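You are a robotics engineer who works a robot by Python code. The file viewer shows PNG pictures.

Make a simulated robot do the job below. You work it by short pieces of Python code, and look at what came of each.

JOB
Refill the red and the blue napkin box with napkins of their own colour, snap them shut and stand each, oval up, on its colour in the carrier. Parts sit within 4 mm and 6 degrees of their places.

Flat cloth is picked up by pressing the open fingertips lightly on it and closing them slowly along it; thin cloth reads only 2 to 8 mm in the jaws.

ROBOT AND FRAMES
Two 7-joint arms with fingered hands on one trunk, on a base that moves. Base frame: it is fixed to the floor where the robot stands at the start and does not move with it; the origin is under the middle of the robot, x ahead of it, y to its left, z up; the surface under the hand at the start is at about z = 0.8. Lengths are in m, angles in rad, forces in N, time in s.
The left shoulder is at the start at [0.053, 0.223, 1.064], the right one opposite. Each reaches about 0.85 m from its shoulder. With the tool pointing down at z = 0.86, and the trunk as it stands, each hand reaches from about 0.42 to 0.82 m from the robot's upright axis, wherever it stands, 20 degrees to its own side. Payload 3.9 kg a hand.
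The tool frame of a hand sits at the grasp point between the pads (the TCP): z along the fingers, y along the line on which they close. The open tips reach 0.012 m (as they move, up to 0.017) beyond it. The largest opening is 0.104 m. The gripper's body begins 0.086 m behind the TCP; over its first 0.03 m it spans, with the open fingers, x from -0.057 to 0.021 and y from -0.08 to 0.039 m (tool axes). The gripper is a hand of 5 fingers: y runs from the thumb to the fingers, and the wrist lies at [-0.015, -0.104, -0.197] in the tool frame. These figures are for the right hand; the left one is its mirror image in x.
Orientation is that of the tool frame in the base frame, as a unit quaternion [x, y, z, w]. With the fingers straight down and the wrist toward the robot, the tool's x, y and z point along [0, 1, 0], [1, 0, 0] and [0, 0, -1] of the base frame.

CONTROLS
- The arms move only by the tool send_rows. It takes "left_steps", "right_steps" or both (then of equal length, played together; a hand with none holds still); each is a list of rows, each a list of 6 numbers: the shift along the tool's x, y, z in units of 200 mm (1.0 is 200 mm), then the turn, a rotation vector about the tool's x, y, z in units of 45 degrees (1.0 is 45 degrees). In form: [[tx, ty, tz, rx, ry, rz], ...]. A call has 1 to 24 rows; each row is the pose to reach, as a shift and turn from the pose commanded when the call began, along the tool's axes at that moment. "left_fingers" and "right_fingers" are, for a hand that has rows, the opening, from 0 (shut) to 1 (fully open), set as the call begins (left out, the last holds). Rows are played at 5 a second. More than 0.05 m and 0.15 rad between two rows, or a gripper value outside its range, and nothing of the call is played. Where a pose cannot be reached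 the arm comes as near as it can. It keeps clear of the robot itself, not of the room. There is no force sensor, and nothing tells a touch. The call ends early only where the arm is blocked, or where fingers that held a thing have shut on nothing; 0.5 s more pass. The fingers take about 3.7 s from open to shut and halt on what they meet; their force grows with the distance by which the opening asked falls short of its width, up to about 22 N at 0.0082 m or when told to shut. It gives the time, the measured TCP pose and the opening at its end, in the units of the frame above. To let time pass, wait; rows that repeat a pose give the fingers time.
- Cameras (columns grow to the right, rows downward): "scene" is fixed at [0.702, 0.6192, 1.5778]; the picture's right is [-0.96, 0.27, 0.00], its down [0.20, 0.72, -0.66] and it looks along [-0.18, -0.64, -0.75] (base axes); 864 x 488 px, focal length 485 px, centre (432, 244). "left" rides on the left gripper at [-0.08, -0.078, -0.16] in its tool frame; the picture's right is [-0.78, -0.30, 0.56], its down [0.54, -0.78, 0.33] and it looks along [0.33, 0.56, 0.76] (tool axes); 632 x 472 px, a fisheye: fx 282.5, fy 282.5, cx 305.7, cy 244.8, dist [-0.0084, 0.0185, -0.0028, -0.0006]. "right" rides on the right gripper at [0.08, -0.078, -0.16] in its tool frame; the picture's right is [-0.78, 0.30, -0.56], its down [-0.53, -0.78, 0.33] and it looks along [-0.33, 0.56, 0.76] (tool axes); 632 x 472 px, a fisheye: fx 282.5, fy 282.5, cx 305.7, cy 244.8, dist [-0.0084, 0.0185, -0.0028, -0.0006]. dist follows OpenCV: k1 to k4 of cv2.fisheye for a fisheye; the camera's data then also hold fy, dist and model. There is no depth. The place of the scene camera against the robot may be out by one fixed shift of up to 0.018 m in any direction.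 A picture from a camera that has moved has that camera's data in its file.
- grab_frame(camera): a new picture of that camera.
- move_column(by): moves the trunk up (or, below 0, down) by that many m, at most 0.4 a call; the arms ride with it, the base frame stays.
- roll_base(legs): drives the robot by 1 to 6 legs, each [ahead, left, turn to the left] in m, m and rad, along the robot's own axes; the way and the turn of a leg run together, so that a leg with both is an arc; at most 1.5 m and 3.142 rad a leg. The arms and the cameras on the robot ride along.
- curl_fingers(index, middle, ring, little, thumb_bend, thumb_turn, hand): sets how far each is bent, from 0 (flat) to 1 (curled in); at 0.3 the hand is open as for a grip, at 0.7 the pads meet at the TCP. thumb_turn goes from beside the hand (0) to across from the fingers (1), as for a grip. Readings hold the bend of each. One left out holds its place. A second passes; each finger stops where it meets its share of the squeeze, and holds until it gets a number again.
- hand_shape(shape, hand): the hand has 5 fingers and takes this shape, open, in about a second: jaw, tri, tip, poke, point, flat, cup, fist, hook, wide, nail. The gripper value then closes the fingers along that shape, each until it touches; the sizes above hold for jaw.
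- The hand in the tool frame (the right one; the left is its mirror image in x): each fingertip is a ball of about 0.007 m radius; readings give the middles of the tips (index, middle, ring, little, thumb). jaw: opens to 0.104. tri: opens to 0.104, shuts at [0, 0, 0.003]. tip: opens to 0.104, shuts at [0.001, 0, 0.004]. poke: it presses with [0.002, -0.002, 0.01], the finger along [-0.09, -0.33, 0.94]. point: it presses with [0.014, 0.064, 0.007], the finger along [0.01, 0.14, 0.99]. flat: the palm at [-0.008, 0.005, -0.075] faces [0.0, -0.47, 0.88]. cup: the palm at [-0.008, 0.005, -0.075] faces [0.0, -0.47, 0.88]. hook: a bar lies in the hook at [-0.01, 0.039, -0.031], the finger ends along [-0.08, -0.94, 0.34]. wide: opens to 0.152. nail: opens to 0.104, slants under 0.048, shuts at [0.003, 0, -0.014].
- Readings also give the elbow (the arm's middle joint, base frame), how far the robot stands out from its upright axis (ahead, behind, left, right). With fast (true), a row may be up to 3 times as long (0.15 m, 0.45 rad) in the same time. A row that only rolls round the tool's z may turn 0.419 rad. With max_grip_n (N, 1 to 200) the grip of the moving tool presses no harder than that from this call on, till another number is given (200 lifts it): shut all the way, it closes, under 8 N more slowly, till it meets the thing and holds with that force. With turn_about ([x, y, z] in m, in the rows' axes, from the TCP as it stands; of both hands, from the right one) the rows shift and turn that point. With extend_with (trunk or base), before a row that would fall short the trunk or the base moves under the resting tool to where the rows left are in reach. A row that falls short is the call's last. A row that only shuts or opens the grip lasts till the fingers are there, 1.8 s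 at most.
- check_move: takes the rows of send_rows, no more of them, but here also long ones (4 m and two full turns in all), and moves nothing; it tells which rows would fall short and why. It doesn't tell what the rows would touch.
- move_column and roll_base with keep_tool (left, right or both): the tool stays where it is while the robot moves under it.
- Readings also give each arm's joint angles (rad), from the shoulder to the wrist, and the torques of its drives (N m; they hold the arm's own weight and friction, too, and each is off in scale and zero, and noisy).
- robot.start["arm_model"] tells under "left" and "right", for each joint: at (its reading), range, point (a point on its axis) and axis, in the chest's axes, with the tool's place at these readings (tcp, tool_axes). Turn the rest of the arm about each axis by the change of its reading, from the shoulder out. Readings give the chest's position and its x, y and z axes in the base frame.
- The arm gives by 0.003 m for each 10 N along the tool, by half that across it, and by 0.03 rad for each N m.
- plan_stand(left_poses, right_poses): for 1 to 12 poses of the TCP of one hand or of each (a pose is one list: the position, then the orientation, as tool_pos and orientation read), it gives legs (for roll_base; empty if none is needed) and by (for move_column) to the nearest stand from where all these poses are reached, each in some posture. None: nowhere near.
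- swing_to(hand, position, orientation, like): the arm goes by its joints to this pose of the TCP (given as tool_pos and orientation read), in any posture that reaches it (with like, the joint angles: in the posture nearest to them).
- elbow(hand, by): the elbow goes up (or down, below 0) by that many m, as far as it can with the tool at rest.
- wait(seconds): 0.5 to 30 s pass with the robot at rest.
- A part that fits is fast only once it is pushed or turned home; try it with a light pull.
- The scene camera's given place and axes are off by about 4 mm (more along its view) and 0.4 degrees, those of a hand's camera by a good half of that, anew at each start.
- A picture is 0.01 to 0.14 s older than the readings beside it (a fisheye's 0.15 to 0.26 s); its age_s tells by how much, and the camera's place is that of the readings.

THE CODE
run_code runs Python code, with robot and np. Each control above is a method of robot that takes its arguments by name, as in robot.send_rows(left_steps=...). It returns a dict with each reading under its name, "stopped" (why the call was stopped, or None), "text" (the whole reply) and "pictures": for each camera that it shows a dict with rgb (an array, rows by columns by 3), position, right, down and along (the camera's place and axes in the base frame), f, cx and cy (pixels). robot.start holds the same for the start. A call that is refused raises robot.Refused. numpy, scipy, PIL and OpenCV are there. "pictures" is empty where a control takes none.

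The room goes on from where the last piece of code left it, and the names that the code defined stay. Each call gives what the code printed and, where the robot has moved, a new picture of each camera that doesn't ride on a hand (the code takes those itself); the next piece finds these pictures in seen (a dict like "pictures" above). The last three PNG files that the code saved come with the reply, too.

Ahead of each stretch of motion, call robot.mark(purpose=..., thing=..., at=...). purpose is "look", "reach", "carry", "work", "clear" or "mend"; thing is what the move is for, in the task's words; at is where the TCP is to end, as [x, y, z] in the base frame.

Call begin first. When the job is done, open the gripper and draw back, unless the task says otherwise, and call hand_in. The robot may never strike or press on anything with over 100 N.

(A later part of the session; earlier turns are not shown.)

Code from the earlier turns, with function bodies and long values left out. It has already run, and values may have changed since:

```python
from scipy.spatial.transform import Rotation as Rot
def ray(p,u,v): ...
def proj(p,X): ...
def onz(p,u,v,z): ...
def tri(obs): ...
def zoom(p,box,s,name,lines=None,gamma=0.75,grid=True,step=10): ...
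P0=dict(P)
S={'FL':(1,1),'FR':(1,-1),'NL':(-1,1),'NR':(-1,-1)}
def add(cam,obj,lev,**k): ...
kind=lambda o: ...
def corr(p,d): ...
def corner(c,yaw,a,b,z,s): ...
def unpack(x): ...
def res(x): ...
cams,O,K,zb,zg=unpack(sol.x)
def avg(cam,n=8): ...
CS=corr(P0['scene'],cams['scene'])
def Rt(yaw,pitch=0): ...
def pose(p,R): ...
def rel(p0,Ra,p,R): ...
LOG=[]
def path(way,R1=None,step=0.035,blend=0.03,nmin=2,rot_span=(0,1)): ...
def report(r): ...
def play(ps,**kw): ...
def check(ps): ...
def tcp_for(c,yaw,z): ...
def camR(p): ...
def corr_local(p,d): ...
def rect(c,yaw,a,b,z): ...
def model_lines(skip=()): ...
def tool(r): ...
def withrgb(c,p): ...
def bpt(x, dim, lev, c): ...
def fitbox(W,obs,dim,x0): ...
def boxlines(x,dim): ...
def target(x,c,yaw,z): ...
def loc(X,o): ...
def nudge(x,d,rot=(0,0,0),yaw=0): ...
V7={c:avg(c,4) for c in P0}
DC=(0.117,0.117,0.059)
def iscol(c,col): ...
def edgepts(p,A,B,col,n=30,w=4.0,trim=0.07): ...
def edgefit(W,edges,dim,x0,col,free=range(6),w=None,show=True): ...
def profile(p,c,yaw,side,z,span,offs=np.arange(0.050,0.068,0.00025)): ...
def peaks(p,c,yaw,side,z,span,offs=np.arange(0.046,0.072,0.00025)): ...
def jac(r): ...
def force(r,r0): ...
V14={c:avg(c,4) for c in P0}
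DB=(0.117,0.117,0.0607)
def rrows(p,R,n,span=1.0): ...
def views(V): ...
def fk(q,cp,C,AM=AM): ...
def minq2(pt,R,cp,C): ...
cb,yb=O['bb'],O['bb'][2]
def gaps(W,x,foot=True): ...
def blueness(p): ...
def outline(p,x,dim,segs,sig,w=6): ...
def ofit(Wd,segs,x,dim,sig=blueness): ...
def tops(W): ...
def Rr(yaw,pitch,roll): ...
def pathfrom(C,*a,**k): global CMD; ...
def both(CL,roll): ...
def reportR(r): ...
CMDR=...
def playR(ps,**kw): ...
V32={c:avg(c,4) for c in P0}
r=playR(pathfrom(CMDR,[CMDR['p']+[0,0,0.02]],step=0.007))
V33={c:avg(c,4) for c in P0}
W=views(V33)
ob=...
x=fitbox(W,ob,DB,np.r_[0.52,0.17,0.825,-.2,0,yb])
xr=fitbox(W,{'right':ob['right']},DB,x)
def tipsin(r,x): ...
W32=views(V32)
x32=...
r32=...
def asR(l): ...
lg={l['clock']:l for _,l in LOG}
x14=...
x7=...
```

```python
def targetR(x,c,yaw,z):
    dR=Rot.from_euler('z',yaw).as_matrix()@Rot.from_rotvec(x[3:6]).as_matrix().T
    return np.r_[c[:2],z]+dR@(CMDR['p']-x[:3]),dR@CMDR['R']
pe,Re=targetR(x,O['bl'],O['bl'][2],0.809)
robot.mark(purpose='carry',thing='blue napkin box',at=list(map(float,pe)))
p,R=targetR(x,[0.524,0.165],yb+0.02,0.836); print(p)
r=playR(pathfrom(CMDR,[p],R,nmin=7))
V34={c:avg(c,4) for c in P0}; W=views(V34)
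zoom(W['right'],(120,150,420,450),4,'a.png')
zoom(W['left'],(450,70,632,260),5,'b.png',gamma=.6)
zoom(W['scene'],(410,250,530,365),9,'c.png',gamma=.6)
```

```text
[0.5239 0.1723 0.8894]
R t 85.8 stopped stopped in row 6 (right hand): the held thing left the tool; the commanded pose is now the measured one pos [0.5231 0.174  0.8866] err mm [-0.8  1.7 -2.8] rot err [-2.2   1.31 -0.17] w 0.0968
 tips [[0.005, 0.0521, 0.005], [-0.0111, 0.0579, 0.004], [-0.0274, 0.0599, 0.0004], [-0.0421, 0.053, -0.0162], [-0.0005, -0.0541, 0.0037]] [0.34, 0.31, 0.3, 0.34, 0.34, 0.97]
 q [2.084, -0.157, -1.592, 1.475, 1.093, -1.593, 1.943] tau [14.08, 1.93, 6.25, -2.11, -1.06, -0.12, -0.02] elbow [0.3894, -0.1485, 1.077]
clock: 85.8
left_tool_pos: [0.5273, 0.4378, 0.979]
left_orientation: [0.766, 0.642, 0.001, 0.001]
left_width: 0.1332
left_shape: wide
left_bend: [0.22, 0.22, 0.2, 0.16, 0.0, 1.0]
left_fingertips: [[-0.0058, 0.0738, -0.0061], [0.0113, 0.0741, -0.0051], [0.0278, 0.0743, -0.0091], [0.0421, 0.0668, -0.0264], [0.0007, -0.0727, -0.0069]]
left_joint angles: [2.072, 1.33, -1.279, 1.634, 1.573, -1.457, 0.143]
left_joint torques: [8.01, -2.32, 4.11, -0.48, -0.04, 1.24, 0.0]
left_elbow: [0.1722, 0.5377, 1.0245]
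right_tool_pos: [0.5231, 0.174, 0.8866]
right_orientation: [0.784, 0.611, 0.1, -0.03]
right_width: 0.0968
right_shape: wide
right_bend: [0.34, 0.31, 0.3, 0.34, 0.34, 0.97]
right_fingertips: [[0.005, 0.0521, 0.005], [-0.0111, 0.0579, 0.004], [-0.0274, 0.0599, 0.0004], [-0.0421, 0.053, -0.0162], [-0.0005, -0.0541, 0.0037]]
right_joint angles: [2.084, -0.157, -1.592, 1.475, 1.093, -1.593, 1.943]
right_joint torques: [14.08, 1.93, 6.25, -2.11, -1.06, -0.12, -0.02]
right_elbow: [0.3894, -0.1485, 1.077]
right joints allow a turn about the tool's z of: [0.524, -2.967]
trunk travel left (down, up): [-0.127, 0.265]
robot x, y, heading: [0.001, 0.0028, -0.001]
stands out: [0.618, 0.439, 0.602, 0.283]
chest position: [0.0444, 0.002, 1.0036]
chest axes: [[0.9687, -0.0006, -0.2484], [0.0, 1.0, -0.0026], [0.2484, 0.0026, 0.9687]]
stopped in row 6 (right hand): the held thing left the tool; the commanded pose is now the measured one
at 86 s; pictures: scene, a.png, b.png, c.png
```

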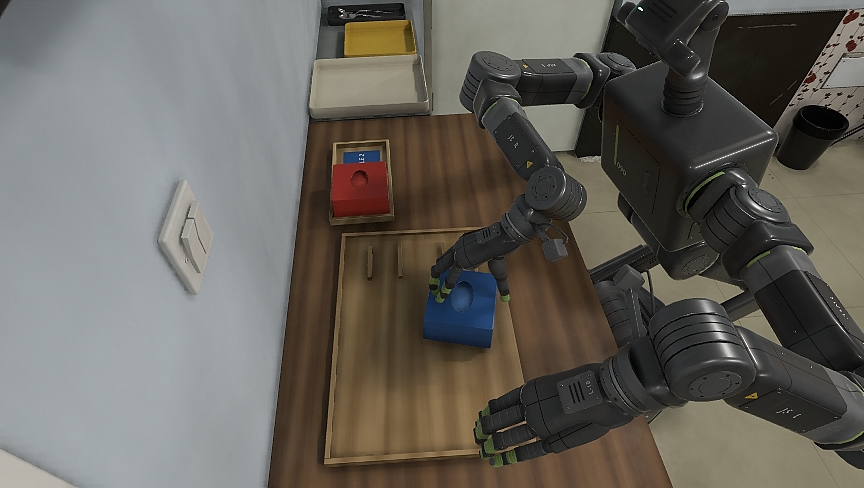

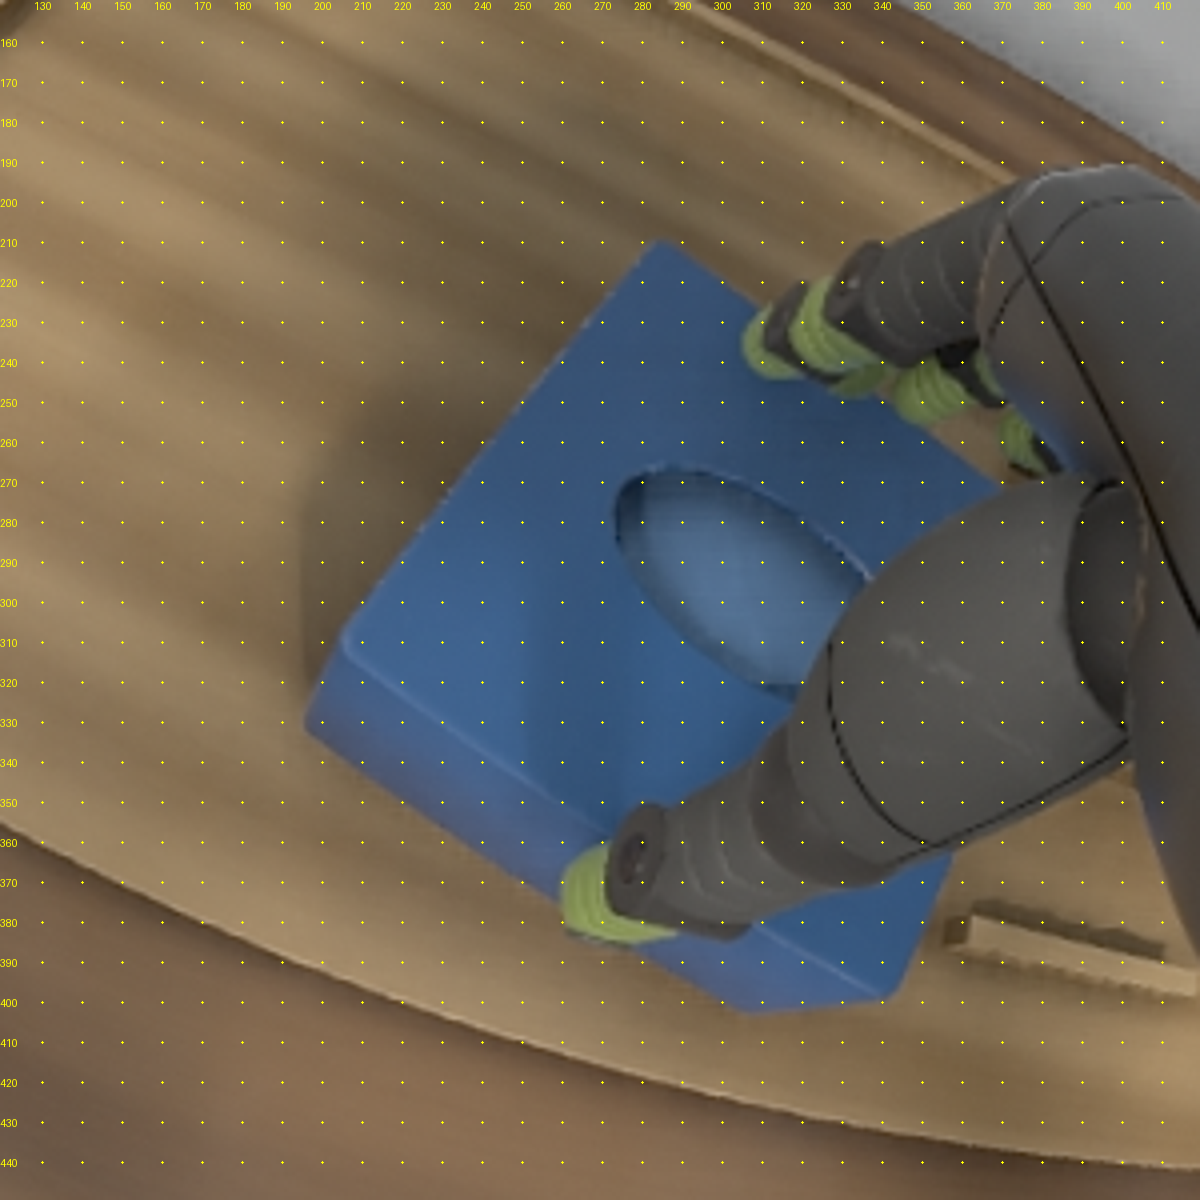

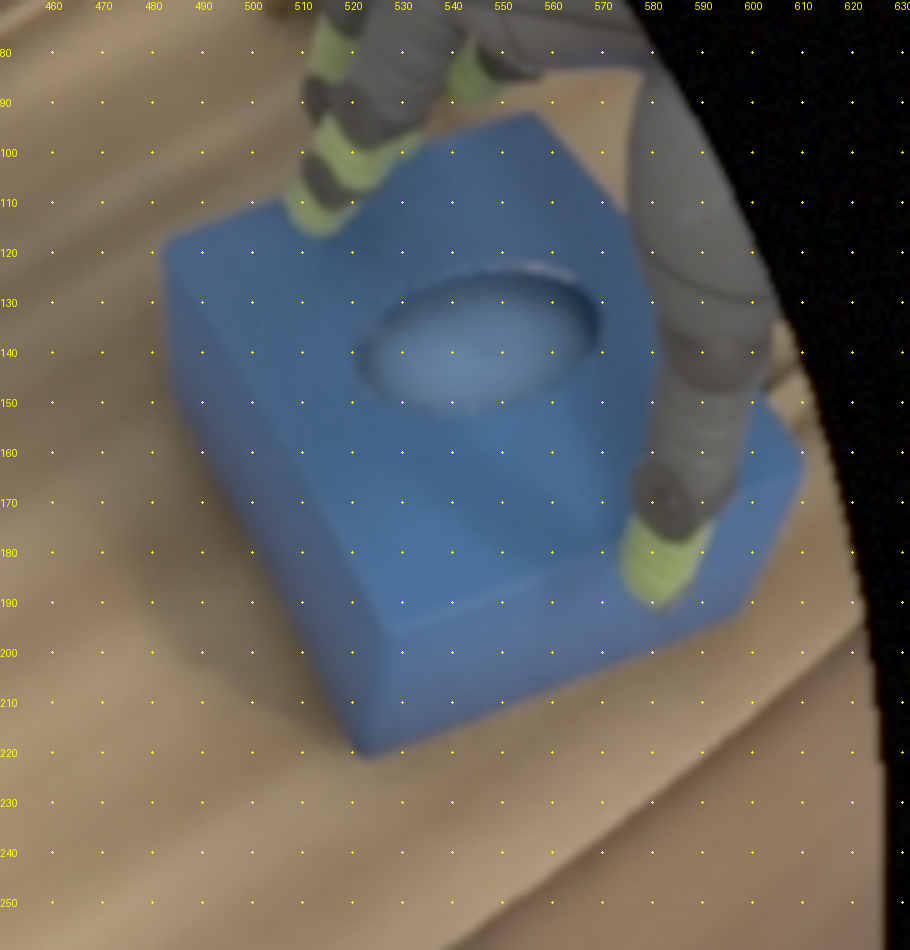

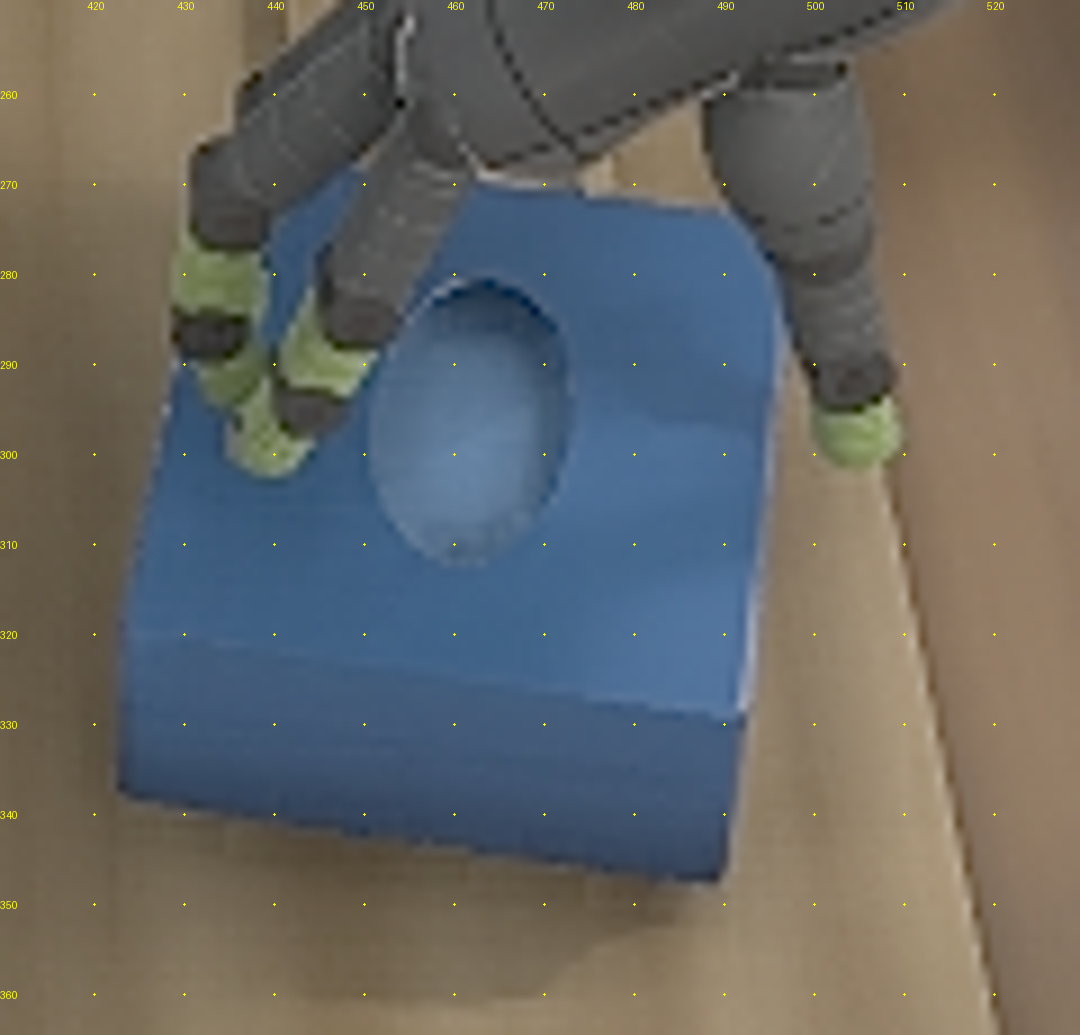

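```python
CMDR['p']=np.array(r['right_tool_pos']); CMDR['R']=Rot.from_quat(r['right_orientation']).as_matrix()
V35={c:avg(c,4) for c in P0}; W=views(V35)
print('change since',[np.abs(V35[c]['rgb']-V34[c]['rgb']).mean().round(2) for c in P0])
ob={'right':dict(tFL=(285,208),tNL=(203.5,311),tNR=(343,399.3),bNL=(194.5,331),bNR=(306.5,403)),
'left':dict(tFL=(481.3,117.7),tFR=(557,91.3),tNR=(611,161.5),tNL=(527.5,196.5),bNL=(521.5,222),bNR=(597,192.5),bFL=(483.5,147)),
'scene':dict(tFL=(422.7,319.5),tNL=(492.5,329.5),bFL=(422.5,338),bNL=(489.7,348))}
x=fitbox(W,ob,DB,np.r_[0.54,0.16,0.812,0,0,yb-.15])
xr=fitbox(W,{'right':ob['right']},DB,x)
for k in S: print(k,bpt(x,DB,'b',k))
print(tipsin(r,x)); print(tipsin(r,xr))
print('rail ends',onz(CS,445.3,272.3,0.825),onz(CS,475.7,271.3,0.825))
zoom(W['right'],(120,150,420,450),4,'a.png',boxlines(x,DB))
zoom(W['left'],(450,70,632,260),5,'b.png',boxlines(x,DB),gamma=.6)
for _,l in LOG: print(l['clock'],l['left_width'],l['left_bend'])
```

```text
change since [np.float64(0.42), np.float64(2.14), np.float64(3.89)]
bottom centre [0.5347 0.1604 0.8103] yaw,pitch,roll [-24.94   0.35   1.  ] rms 0.85
[ 0.2 -0.4 -0.  -0.5  0.2  0.9  1.1 -1.   0.  -1.5 -0.1 -0.2 -0.5  0.   1.9  1.8  0.9 -0.3  0.4 -0.2  0.5 -0.2  0.8  1.3 -0.   0.9  0.4  0.8  0.7
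  1.5 -0.1  1.1]
bottom centre [0.5338 0.1611 0.8101] yaw,pitch,roll [-24.76   1.15   1.24] rms 0.5
[-0.5  0.3 -0.  -0.3  0.6  1.   0.3 -0.2 -0.3 -0.7]
FL [0.6124 0.1887 0.811 ]
FR [0.5631 0.0827 0.809 ]
NL [0.5063 0.2381 0.8117]
NR [0.457  0.132  0.8097]
[[ 33.6  24.   15.4]
 [ 42.3   9.3  14. ]
 [ 47.3  -6.8  14.8]
 [ 42.6 -25.3  28. ]
 [-69.5  -0.8   7.4]]
[[ 33.7  23.9  16. ]
 [ 42.4   9.2  14.8]
 [ 47.3  -6.8  15.7]
 [ 42.4 -25.3  28.9]
 [-69.4  -0.6   6.7]]
rail ends [0.5358 0.0661 0.825 ] [0.4785 0.0794 0.825 ]
3.9 0.132 [0.22, 0.22, 0.2, 0.13, 0.0, 1.0]
5.1 0.125 [0.27, 0.25, 0.24, 0.17, 0.02, 1.0]
6.3 0.1106 [0.26, 0.29, 0.31, 0.3, 0.38, 0.97]
7.8 0.109 [0.3, 0.3, 0.31, 0.31, 0.36, 0.97]
10.6 0.1001 [0.29, 0.29, 0.3, 0.33, 0.36, 0.97]
12.4 0.0996 [0.28, 0.29, 0.3, 0.32, 0.36, 0.97]
13.1 0.1103 [0.27, 0.28, 0.28, 0.31, 0.34, 0.97]
17.4 0.131 [0.23, 0.23, 0.21, 0.17, 0.0, 1.0]
18.5 0.131 [0.23, 0.23, 0.21, 0.17, 0.0, 1.0]
19.6 0.117 [0.27, 0.27, 0.26, 0.28, 0.38, 0.97]
22.1 0.1127 [0.26, 0.26, 0.26, 0.31, 0.38, 0.97]
24.6 0.1128 [0.26, 0.27, 0.26, 0.31, 0.38, 0.97]
27.2 0.1127 [0.27, 0.27, 0.27, 0.31, 0.38, 0.97]
29.4 0.112 [0.27, 0.27, 0.27, 0.31, 0.38, 0.97]
30.5 0.1117 [0.26, 0.27, 0.27, 0.31, 0.38, 0.97]
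31.2 0.1115 [0.26, 0.27, 0.27, 0.31, 0.38, 0.97]
32.5 0.1113 [0.27, 0.27, 0.27, 0.31, 0.38, 0.97]
37.1 0.1111 [0.27, 0.27, 0.27, 0.31, 0.38, 0.97]
40.5 0.111 [0.27, 0.27, 0.27, 0.31, 0.38, 0.97]
42.4 0.1117 [0.27, 0.27, 0.27, 0.31, 0.38, 0.97]
44.7 0.1121 [0.27, 0.27, 0.27, 0.31, 0.38, 0.97]
45.9 0.132 [0.21, 0.22, 0.2, 0.13, 0.0, 1.0]
48.5 0.1321 [0.22, 0.22, 0.2, 0.13, 0.0, 1.0]
49.8 0.1203 [0.26, 0.25, 0.24, 0.23, 0.03, 0.98]
51.1 0.1087 [0.28, 0.3, 0.3, 0.34, 0.36, 0.97]
52.7 0.0999 [0.27, 0.29, 0.29, 0.34, 0.36, 0.97]
55.0 0.0996 [0.28, 0.29, 0.29, 0.34, 0.36, 0.97]
56.6 0.0999 [0.28, 0.29, 0.29, 0.34, 0.36, 0.97]
58.2 0.1322 [0.22, 0.22, 0.21, 0.17, 0.0, 1.0]
61.1 0.1322 [0.22, 0.23, 0.21, 0.17, 0.0, 1.0]
62.4 0.1322 [0.22, 0.23, 0.21, 0.17, 0.0, 1.0]
63.6 0.116 [0.27, 0.27, 0.27, 0.3, 0.38, 0.97]
65.2 0.1151 [0.27, 0.27, 0.27, 0.3, 0.38, 0.97]
67.4 0.1141 [0.27, 0.27, 0.27, 0.3, 0.38, 0.97]
69.5 0.1148 [0.27, 0.28, 0.27, 0.3, 0.21, 0.97]
71.6 0.1158 [0.28, 0.28, 0.28, 0.3, 0.19, 0.97]
72.8 0.1164 [0.28, 0.28, 0.28, 0.3, 0.18, 0.97]
73.7 0.1258 [0.25, 0.25, 0.24, 0.27, 0.01, 1.0]
80.5 0.1332 [0.22, 0.22, 0.2, 0.16, 0.0, 1.0]
at 86 s; pictures: a.png, b.png
```

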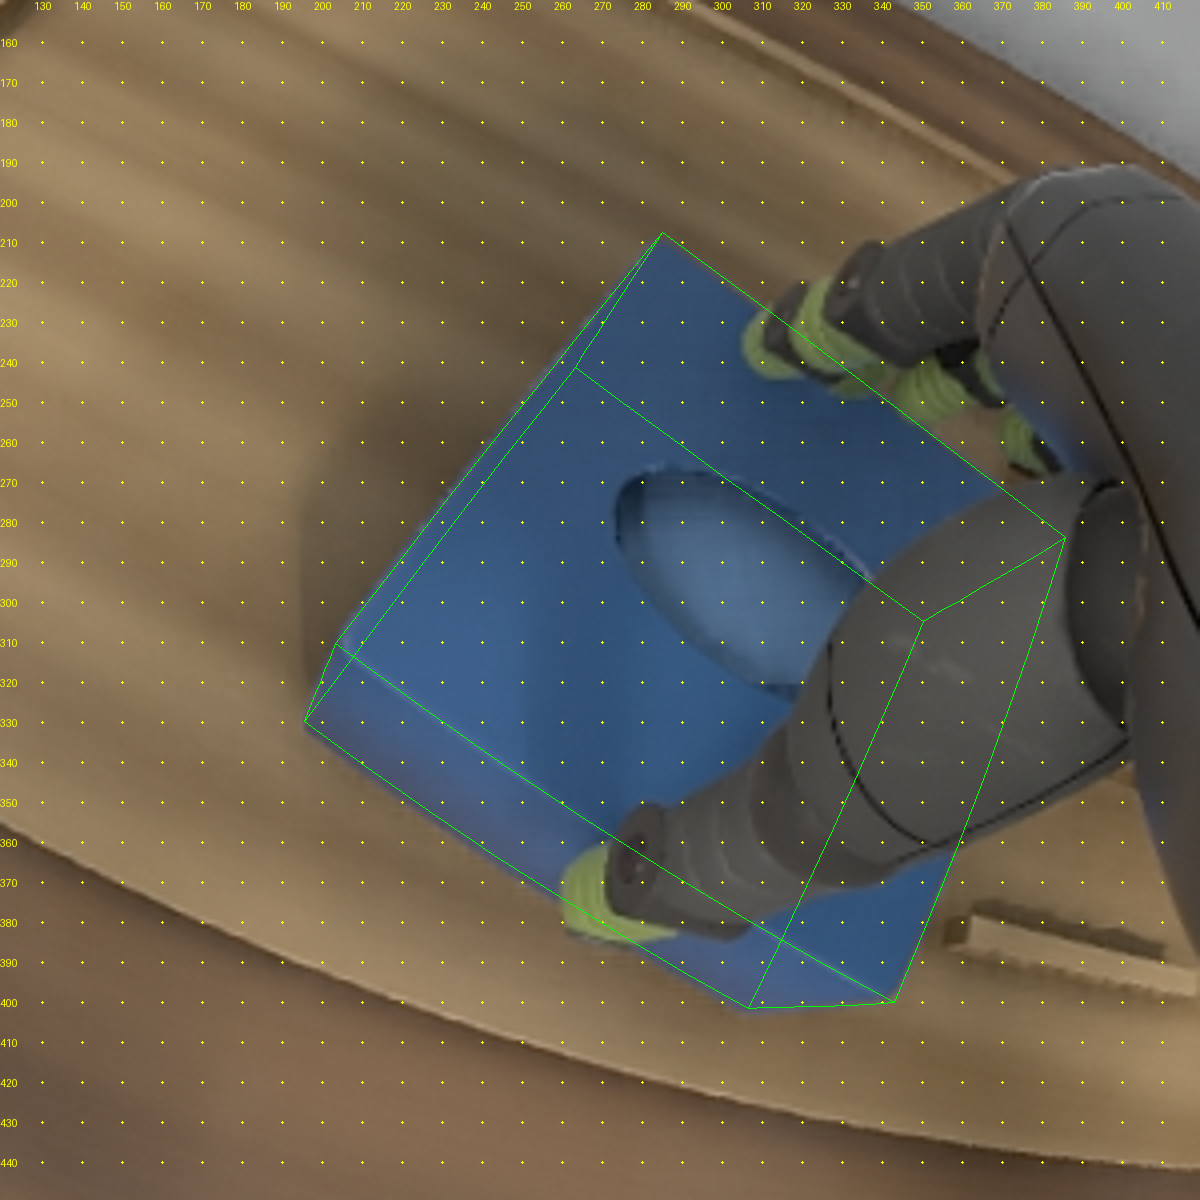

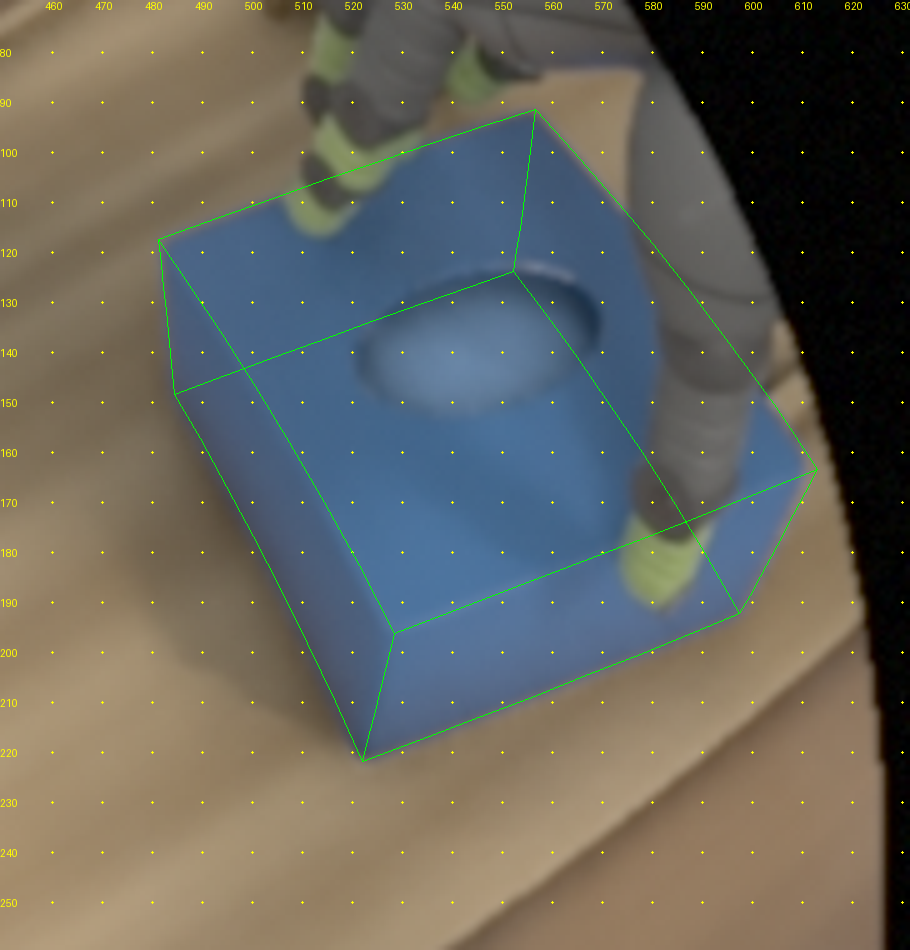

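```python
yg=np.radians(-24.85); cg=np.array([0.5341,0.1608])
Rg=Rr(yg,0,5); pg=np.r_[cg,0.889]+Rot.from_euler('z',yg).apply([0,0.010,0])
robot.mark(purpose='mend',thing='blue napkin box',at=[float(pg[0]),float(pg[1]),0.857])
ps=pathfrom(CMDR,[pg],Rg,nmin=7)
ck=robot.check_move(right_steps=[rel(CMDR['p'],CMDR['R'],*a) for a in ps+[(pg-[0,0,0.033],Rg)]])['text']; print(ck)
if ck.startswith('every'): r=playR(ps,right_fingers=0.91,max_grip_n=14)
V36={c:avg(c,4) for c in P0}; W=views(V36)
xg=np.r_[cg,0.8103,0,0,yg]
SGR=[('tFL-tFR',(.06,.8)),('bFL-tFL',(.2,.9)),('bNL-bFL',(.1,.9)),('bNL-bNR',(.05,.5))]
xg2=edgefit(W,{'right':['tFL-tFR','bNL-bNR','bNL-bFL','bFL-tFL']},DB,xg,'b',free=[0,1,2,5],w={'right':4.5}); print(tipsin(r,xg2))
zoom(W['right'],(120,150,420,450),4,'a.png',boxlines(xg,DB))
```

```text
every row is in reach
right fingertips at the last pose, as now bent (base frame): [[0.59, 0.154, 0.853], [0.588, 0.137, 0.853], [0.582, 0.122, 0.854], [0.568, 0.11, 0.87], [0.486, 0.196, 0.855]]
R t 87.9 stopped None pos [0.538  0.1712 0.8906] err mm [-0.3  1.3  1.6] rot err [ 0.03 -0.15 -0.1 ] w 0.1377
 tips [[0.0058, 0.0758, -0.0075], [-0.0106, 0.0759, -0.0072], [-0.0274, 0.0761, -0.0105], [-0.0443, 0.071, -0.0307], [-0.0006, -0.0772, -0.0096]] [0.19, 0.21, 0.18, 0.09, 0.0, 1.0]
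 q [2.087, -0.271, -1.576, 1.206, 1.196, -1.721, 1.887] tau [14.38, 2.35, 5.62, -2.26, -0.88, -0.12, -0.04] elbow [0.3813, -0.1183, 1.0784]
   right tFL tFR 30 -0.04 0.14
   right bNL bNR 17 0.0 0.1
   right bNL bFL 14 -0.63 0.08
   right bFL tFL 30 0.32 0.54
bottom centre [0.533  0.1605 0.8119] ypr [-25.81   0.     0.  ]
[[ 75.5  18.   26.2]
 [ 75.9   1.7  24.4]
 [ 76.3 -15.3  26.2]
 [ 71.5 -34.   44.8]
 [-77.4   9.2  27.4]]
at 88 s; pictures: scene, a.png
```

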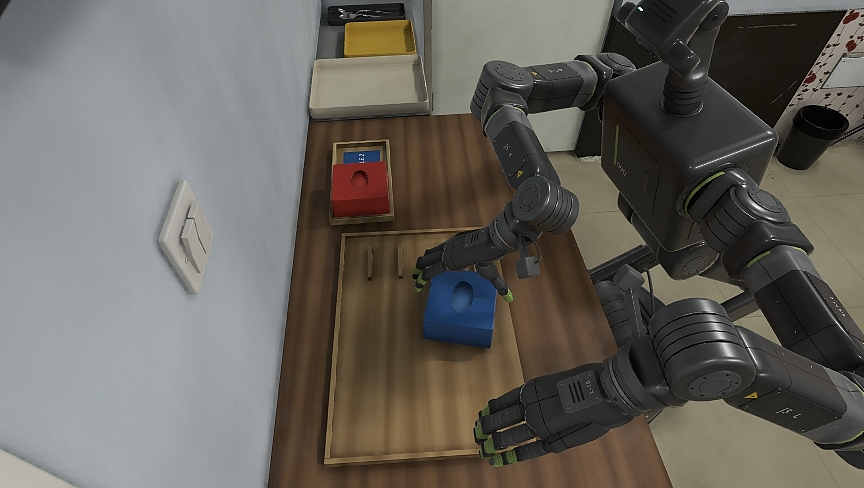

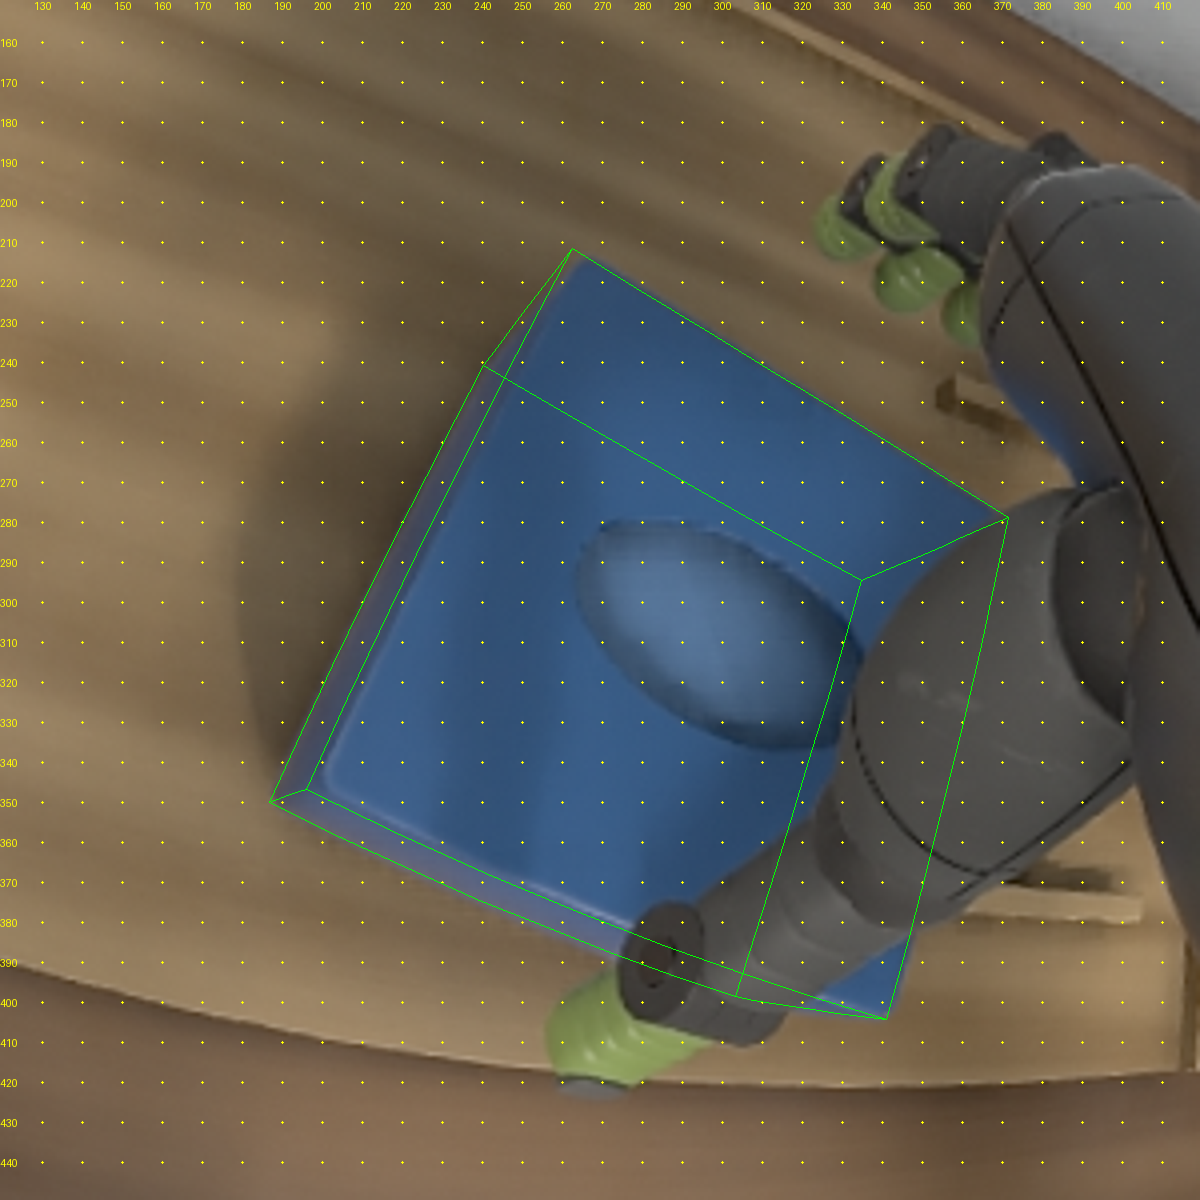

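```python
p=CMDR['p']+Rot.from_euler('z',yg).apply([0.0005,-0.001,-0.0335])
r=playR(pathfrom(CMDR,[p],Rr(yg-0.01,0,5),step=0.012))
r=robot.curl_fingers(middle=0.36,ring=0.36,thumb_bend=0.38,thumb_turn=1.0,hand='right'); reportR(r)
V37={c:avg(c,4) for c in P0}; W=views(V37)
zoom(W['right'],(120,150,420,450),4,'a.png')
zoom(W['left'],(450,70,632,260),5,'b.png',gamma=.6)
zoom(W['scene'],(400,240,520,360),9,'c.png',gamma=.6)
```

```text
R t 89.1 stopped None pos [0.5381 0.17   0.8575] err mm [-0.2  1.2  2. ] rot err [-0.18  0.01 -0.1 ] w 0.1377
 tips [[0.0058, 0.0758, -0.0075], [-0.0106, 0.0759, -0.0072], [-0.0274, 0.0761, -0.0105], [-0.0443, 0.071, -0.0307], [-0.0006, -0.0772, -0.0096]] [0.19, 0.21, 0.18, 0.09, 0.0, 1.0]
 q [2.028, -0.269, -1.614, 1.229, 1.157, -1.7, 1.929] tau [14.5, 2.4, 6.0, -1.73, -0.94, -0.12, -0.03] elbow [0.3846, -0.1141, 1.059]
R t 90.3 stopped None pos [0.5384 0.1701 0.8591] err mm [0.1 1.3 3.6] rot err [-0.27 -0.05 -0.1 ] w 0.1276
 tips [[0.0058, 0.0758, -0.0075], [-0.0108, 0.0648, -0.0004], [-0.0283, 0.0637, -0.0042], [-0.0445, 0.0716, -0.0311], [-0.0014, -0.0669, -0.0016]] [0.19, 0.27, 0.27, 0.09, 0.04, 1.0]
 q [2.03, -0.269, -1.614, 1.227, 1.157, -1.702, 1.929] tau [13.2, 1.64, 5.08, -1.35, -0.5, -0.09, -0.04] elbow [0.3824, -0.1176, 1.0531]
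at 90 s; pictures: scene, a.png, b.png, c.png
```

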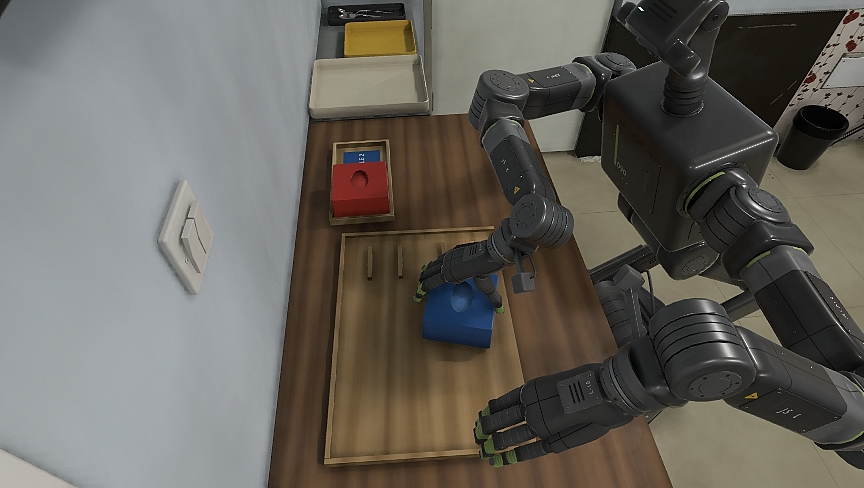

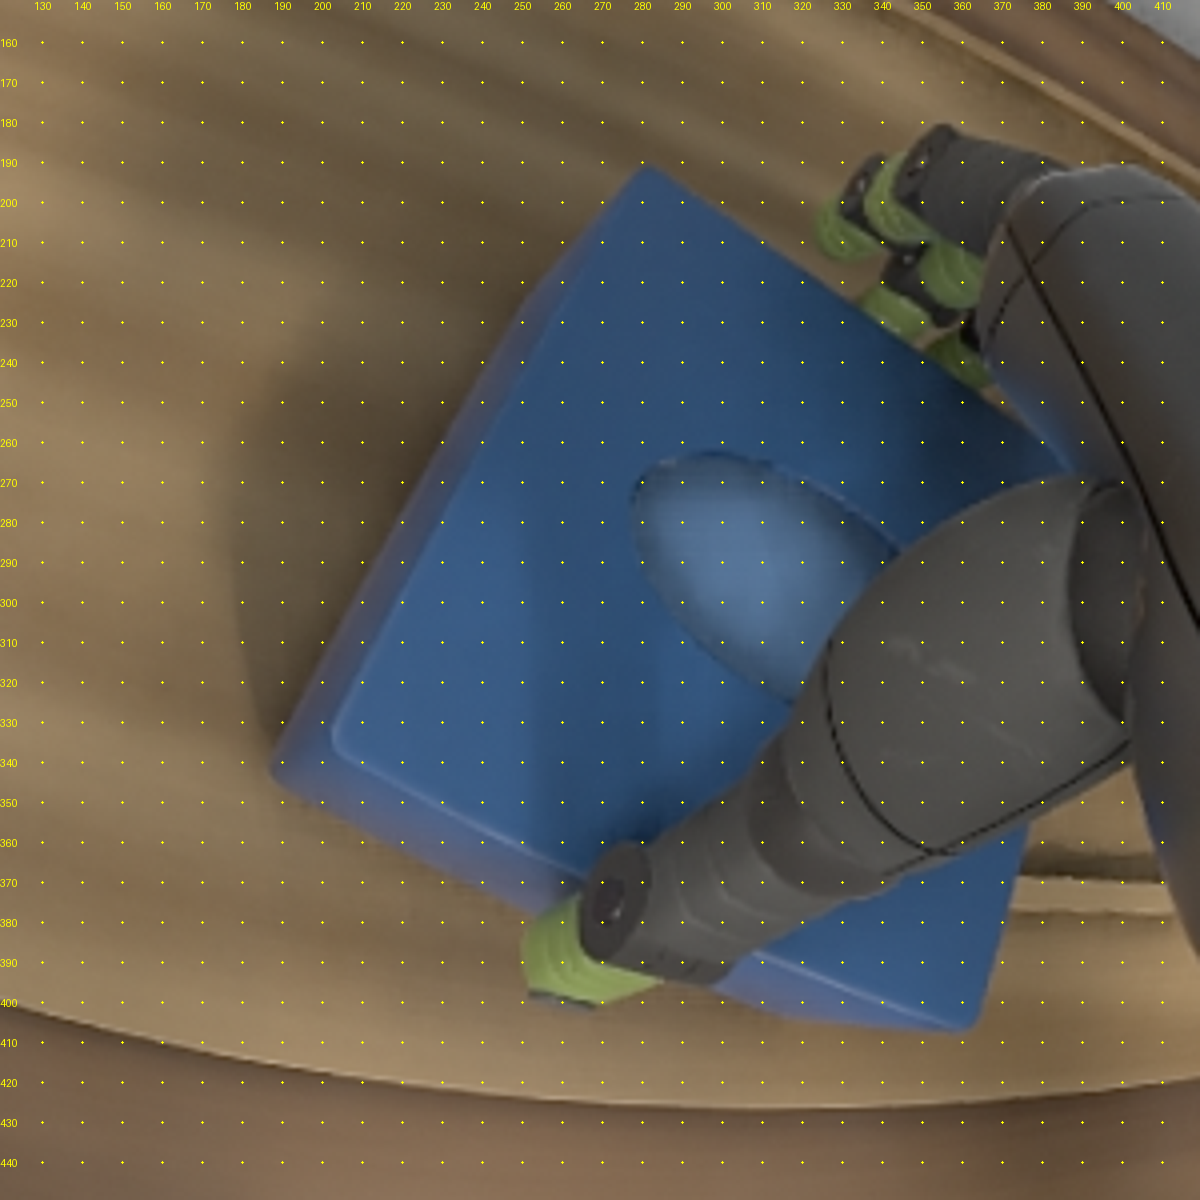

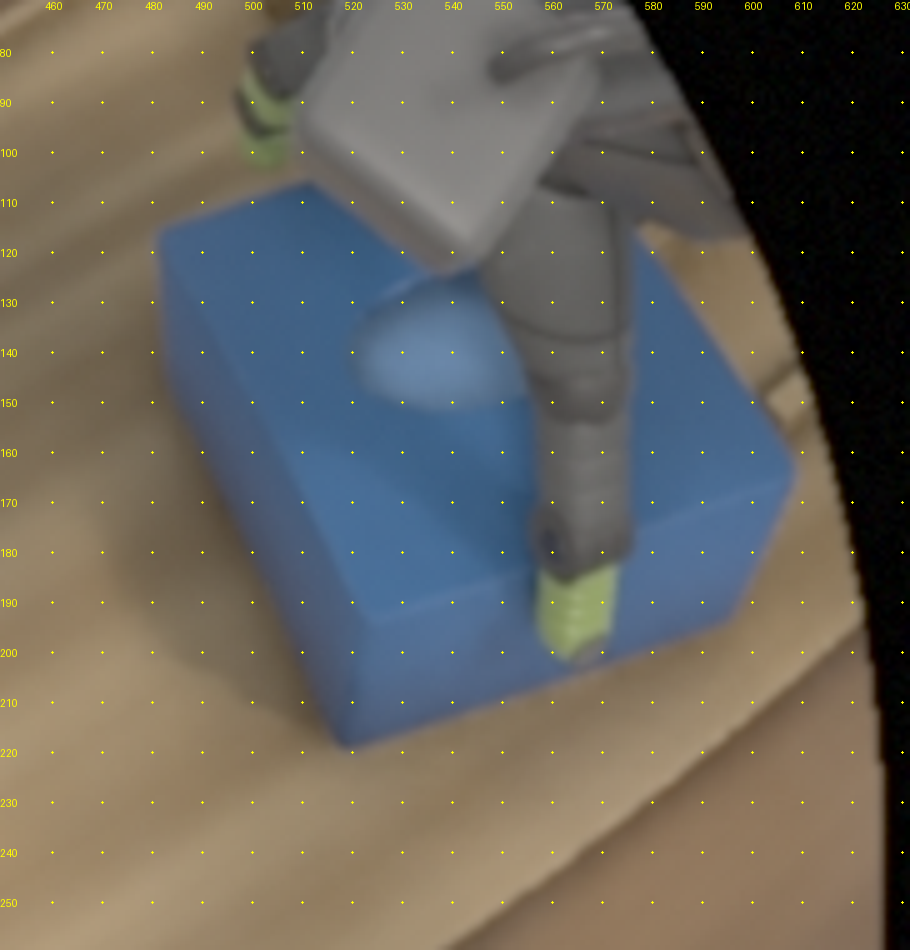

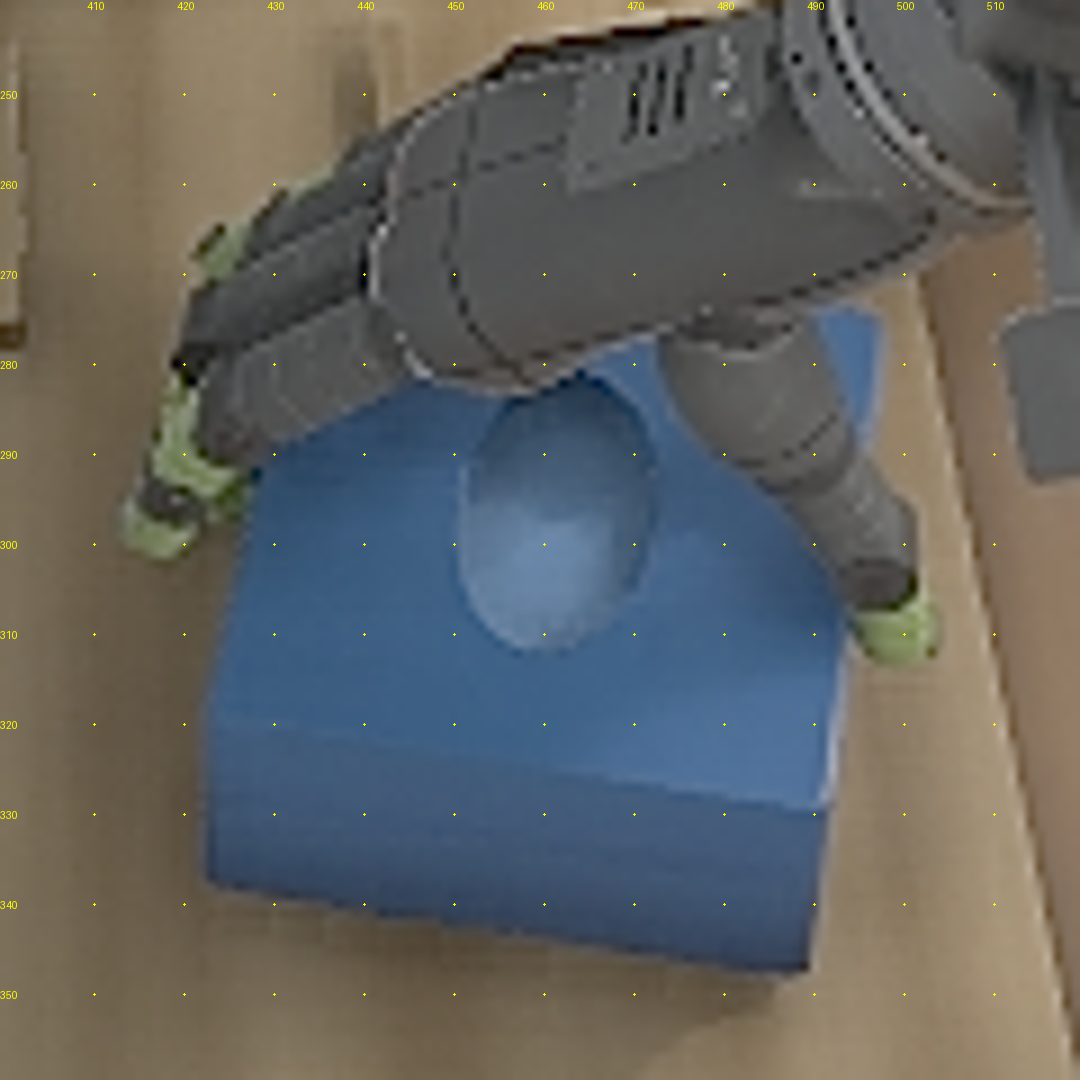

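```python
r=playR([(CMDR['p'],CMDR['R'])],right_fingers=0.755)
V38={c:avg(c,3) for c in P0}
r=robot.curl_fingers(index=0.18,middle=0.36,ring=0.36,little=0.09,thumb_bend=0.42,thumb_turn=1.0,hand='right'); reportR(r)
V39={c:avg(c,4) for c in P0}; W=views(V39)
zoom(V38['right'],(120,150,420,450),3,'b.png')
zoom(W['right'],(120,150,420,450),4,'a.png')
zoom(W['scene'],(400,240,520,360),9,'c.png',gamma=.6)
```

```text
R t 91.3 stopped None pos [0.5393 0.1683 0.8585] err mm [ 1.  -0.5  3. ] rot err [-0.28 -0.06 -0.  ] w 0.1211
 tips [[0.006, 0.0685, -0.0041], [-0.0123, 0.0671, -0.0004], [-0.0283, 0.0682, -0.005], [-0.0435, 0.062, -0.0226], [0.001, -0.0611, 0.0001]] [0.26, 0.25, 0.24, 0.26, 0.07, 0.98]
 q [2.028, -0.269, -1.614, 1.229, 1.155, -1.7, 1.929] tau [13.79, 2.37, 5.95, -1.56, -0.62, -0.13, -0.06] elbow [0.3824, -0.1176, 1.0531]
R t 92.4 stopped None pos [0.5387 0.1705 0.8579] err mm [0.4 1.7 2.4] rot err [0.01 0.12 0.17] w 0.1274
 tips [[0.0078, 0.0729, -0.0054], [-0.012, 0.0647, 0.0003], [-0.029, 0.0646, -0.0036], [-0.0491, 0.068, -0.0278], [-0.0045, -0.068, -0.002]] [0.21, 0.27, 0.27, 0.14, 0.17, 1.0]
 q [2.028, -0.267, -1.611, 1.227, 1.159, -1.7, 1.925] tau [13.06, 1.93, 5.76, -1.59, -0.66, 0.05, -0.05] elbow [0.3824, -0.1176, 1.0531]
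at 92 s; pictures: scene, b.png, a.png, c.png
```

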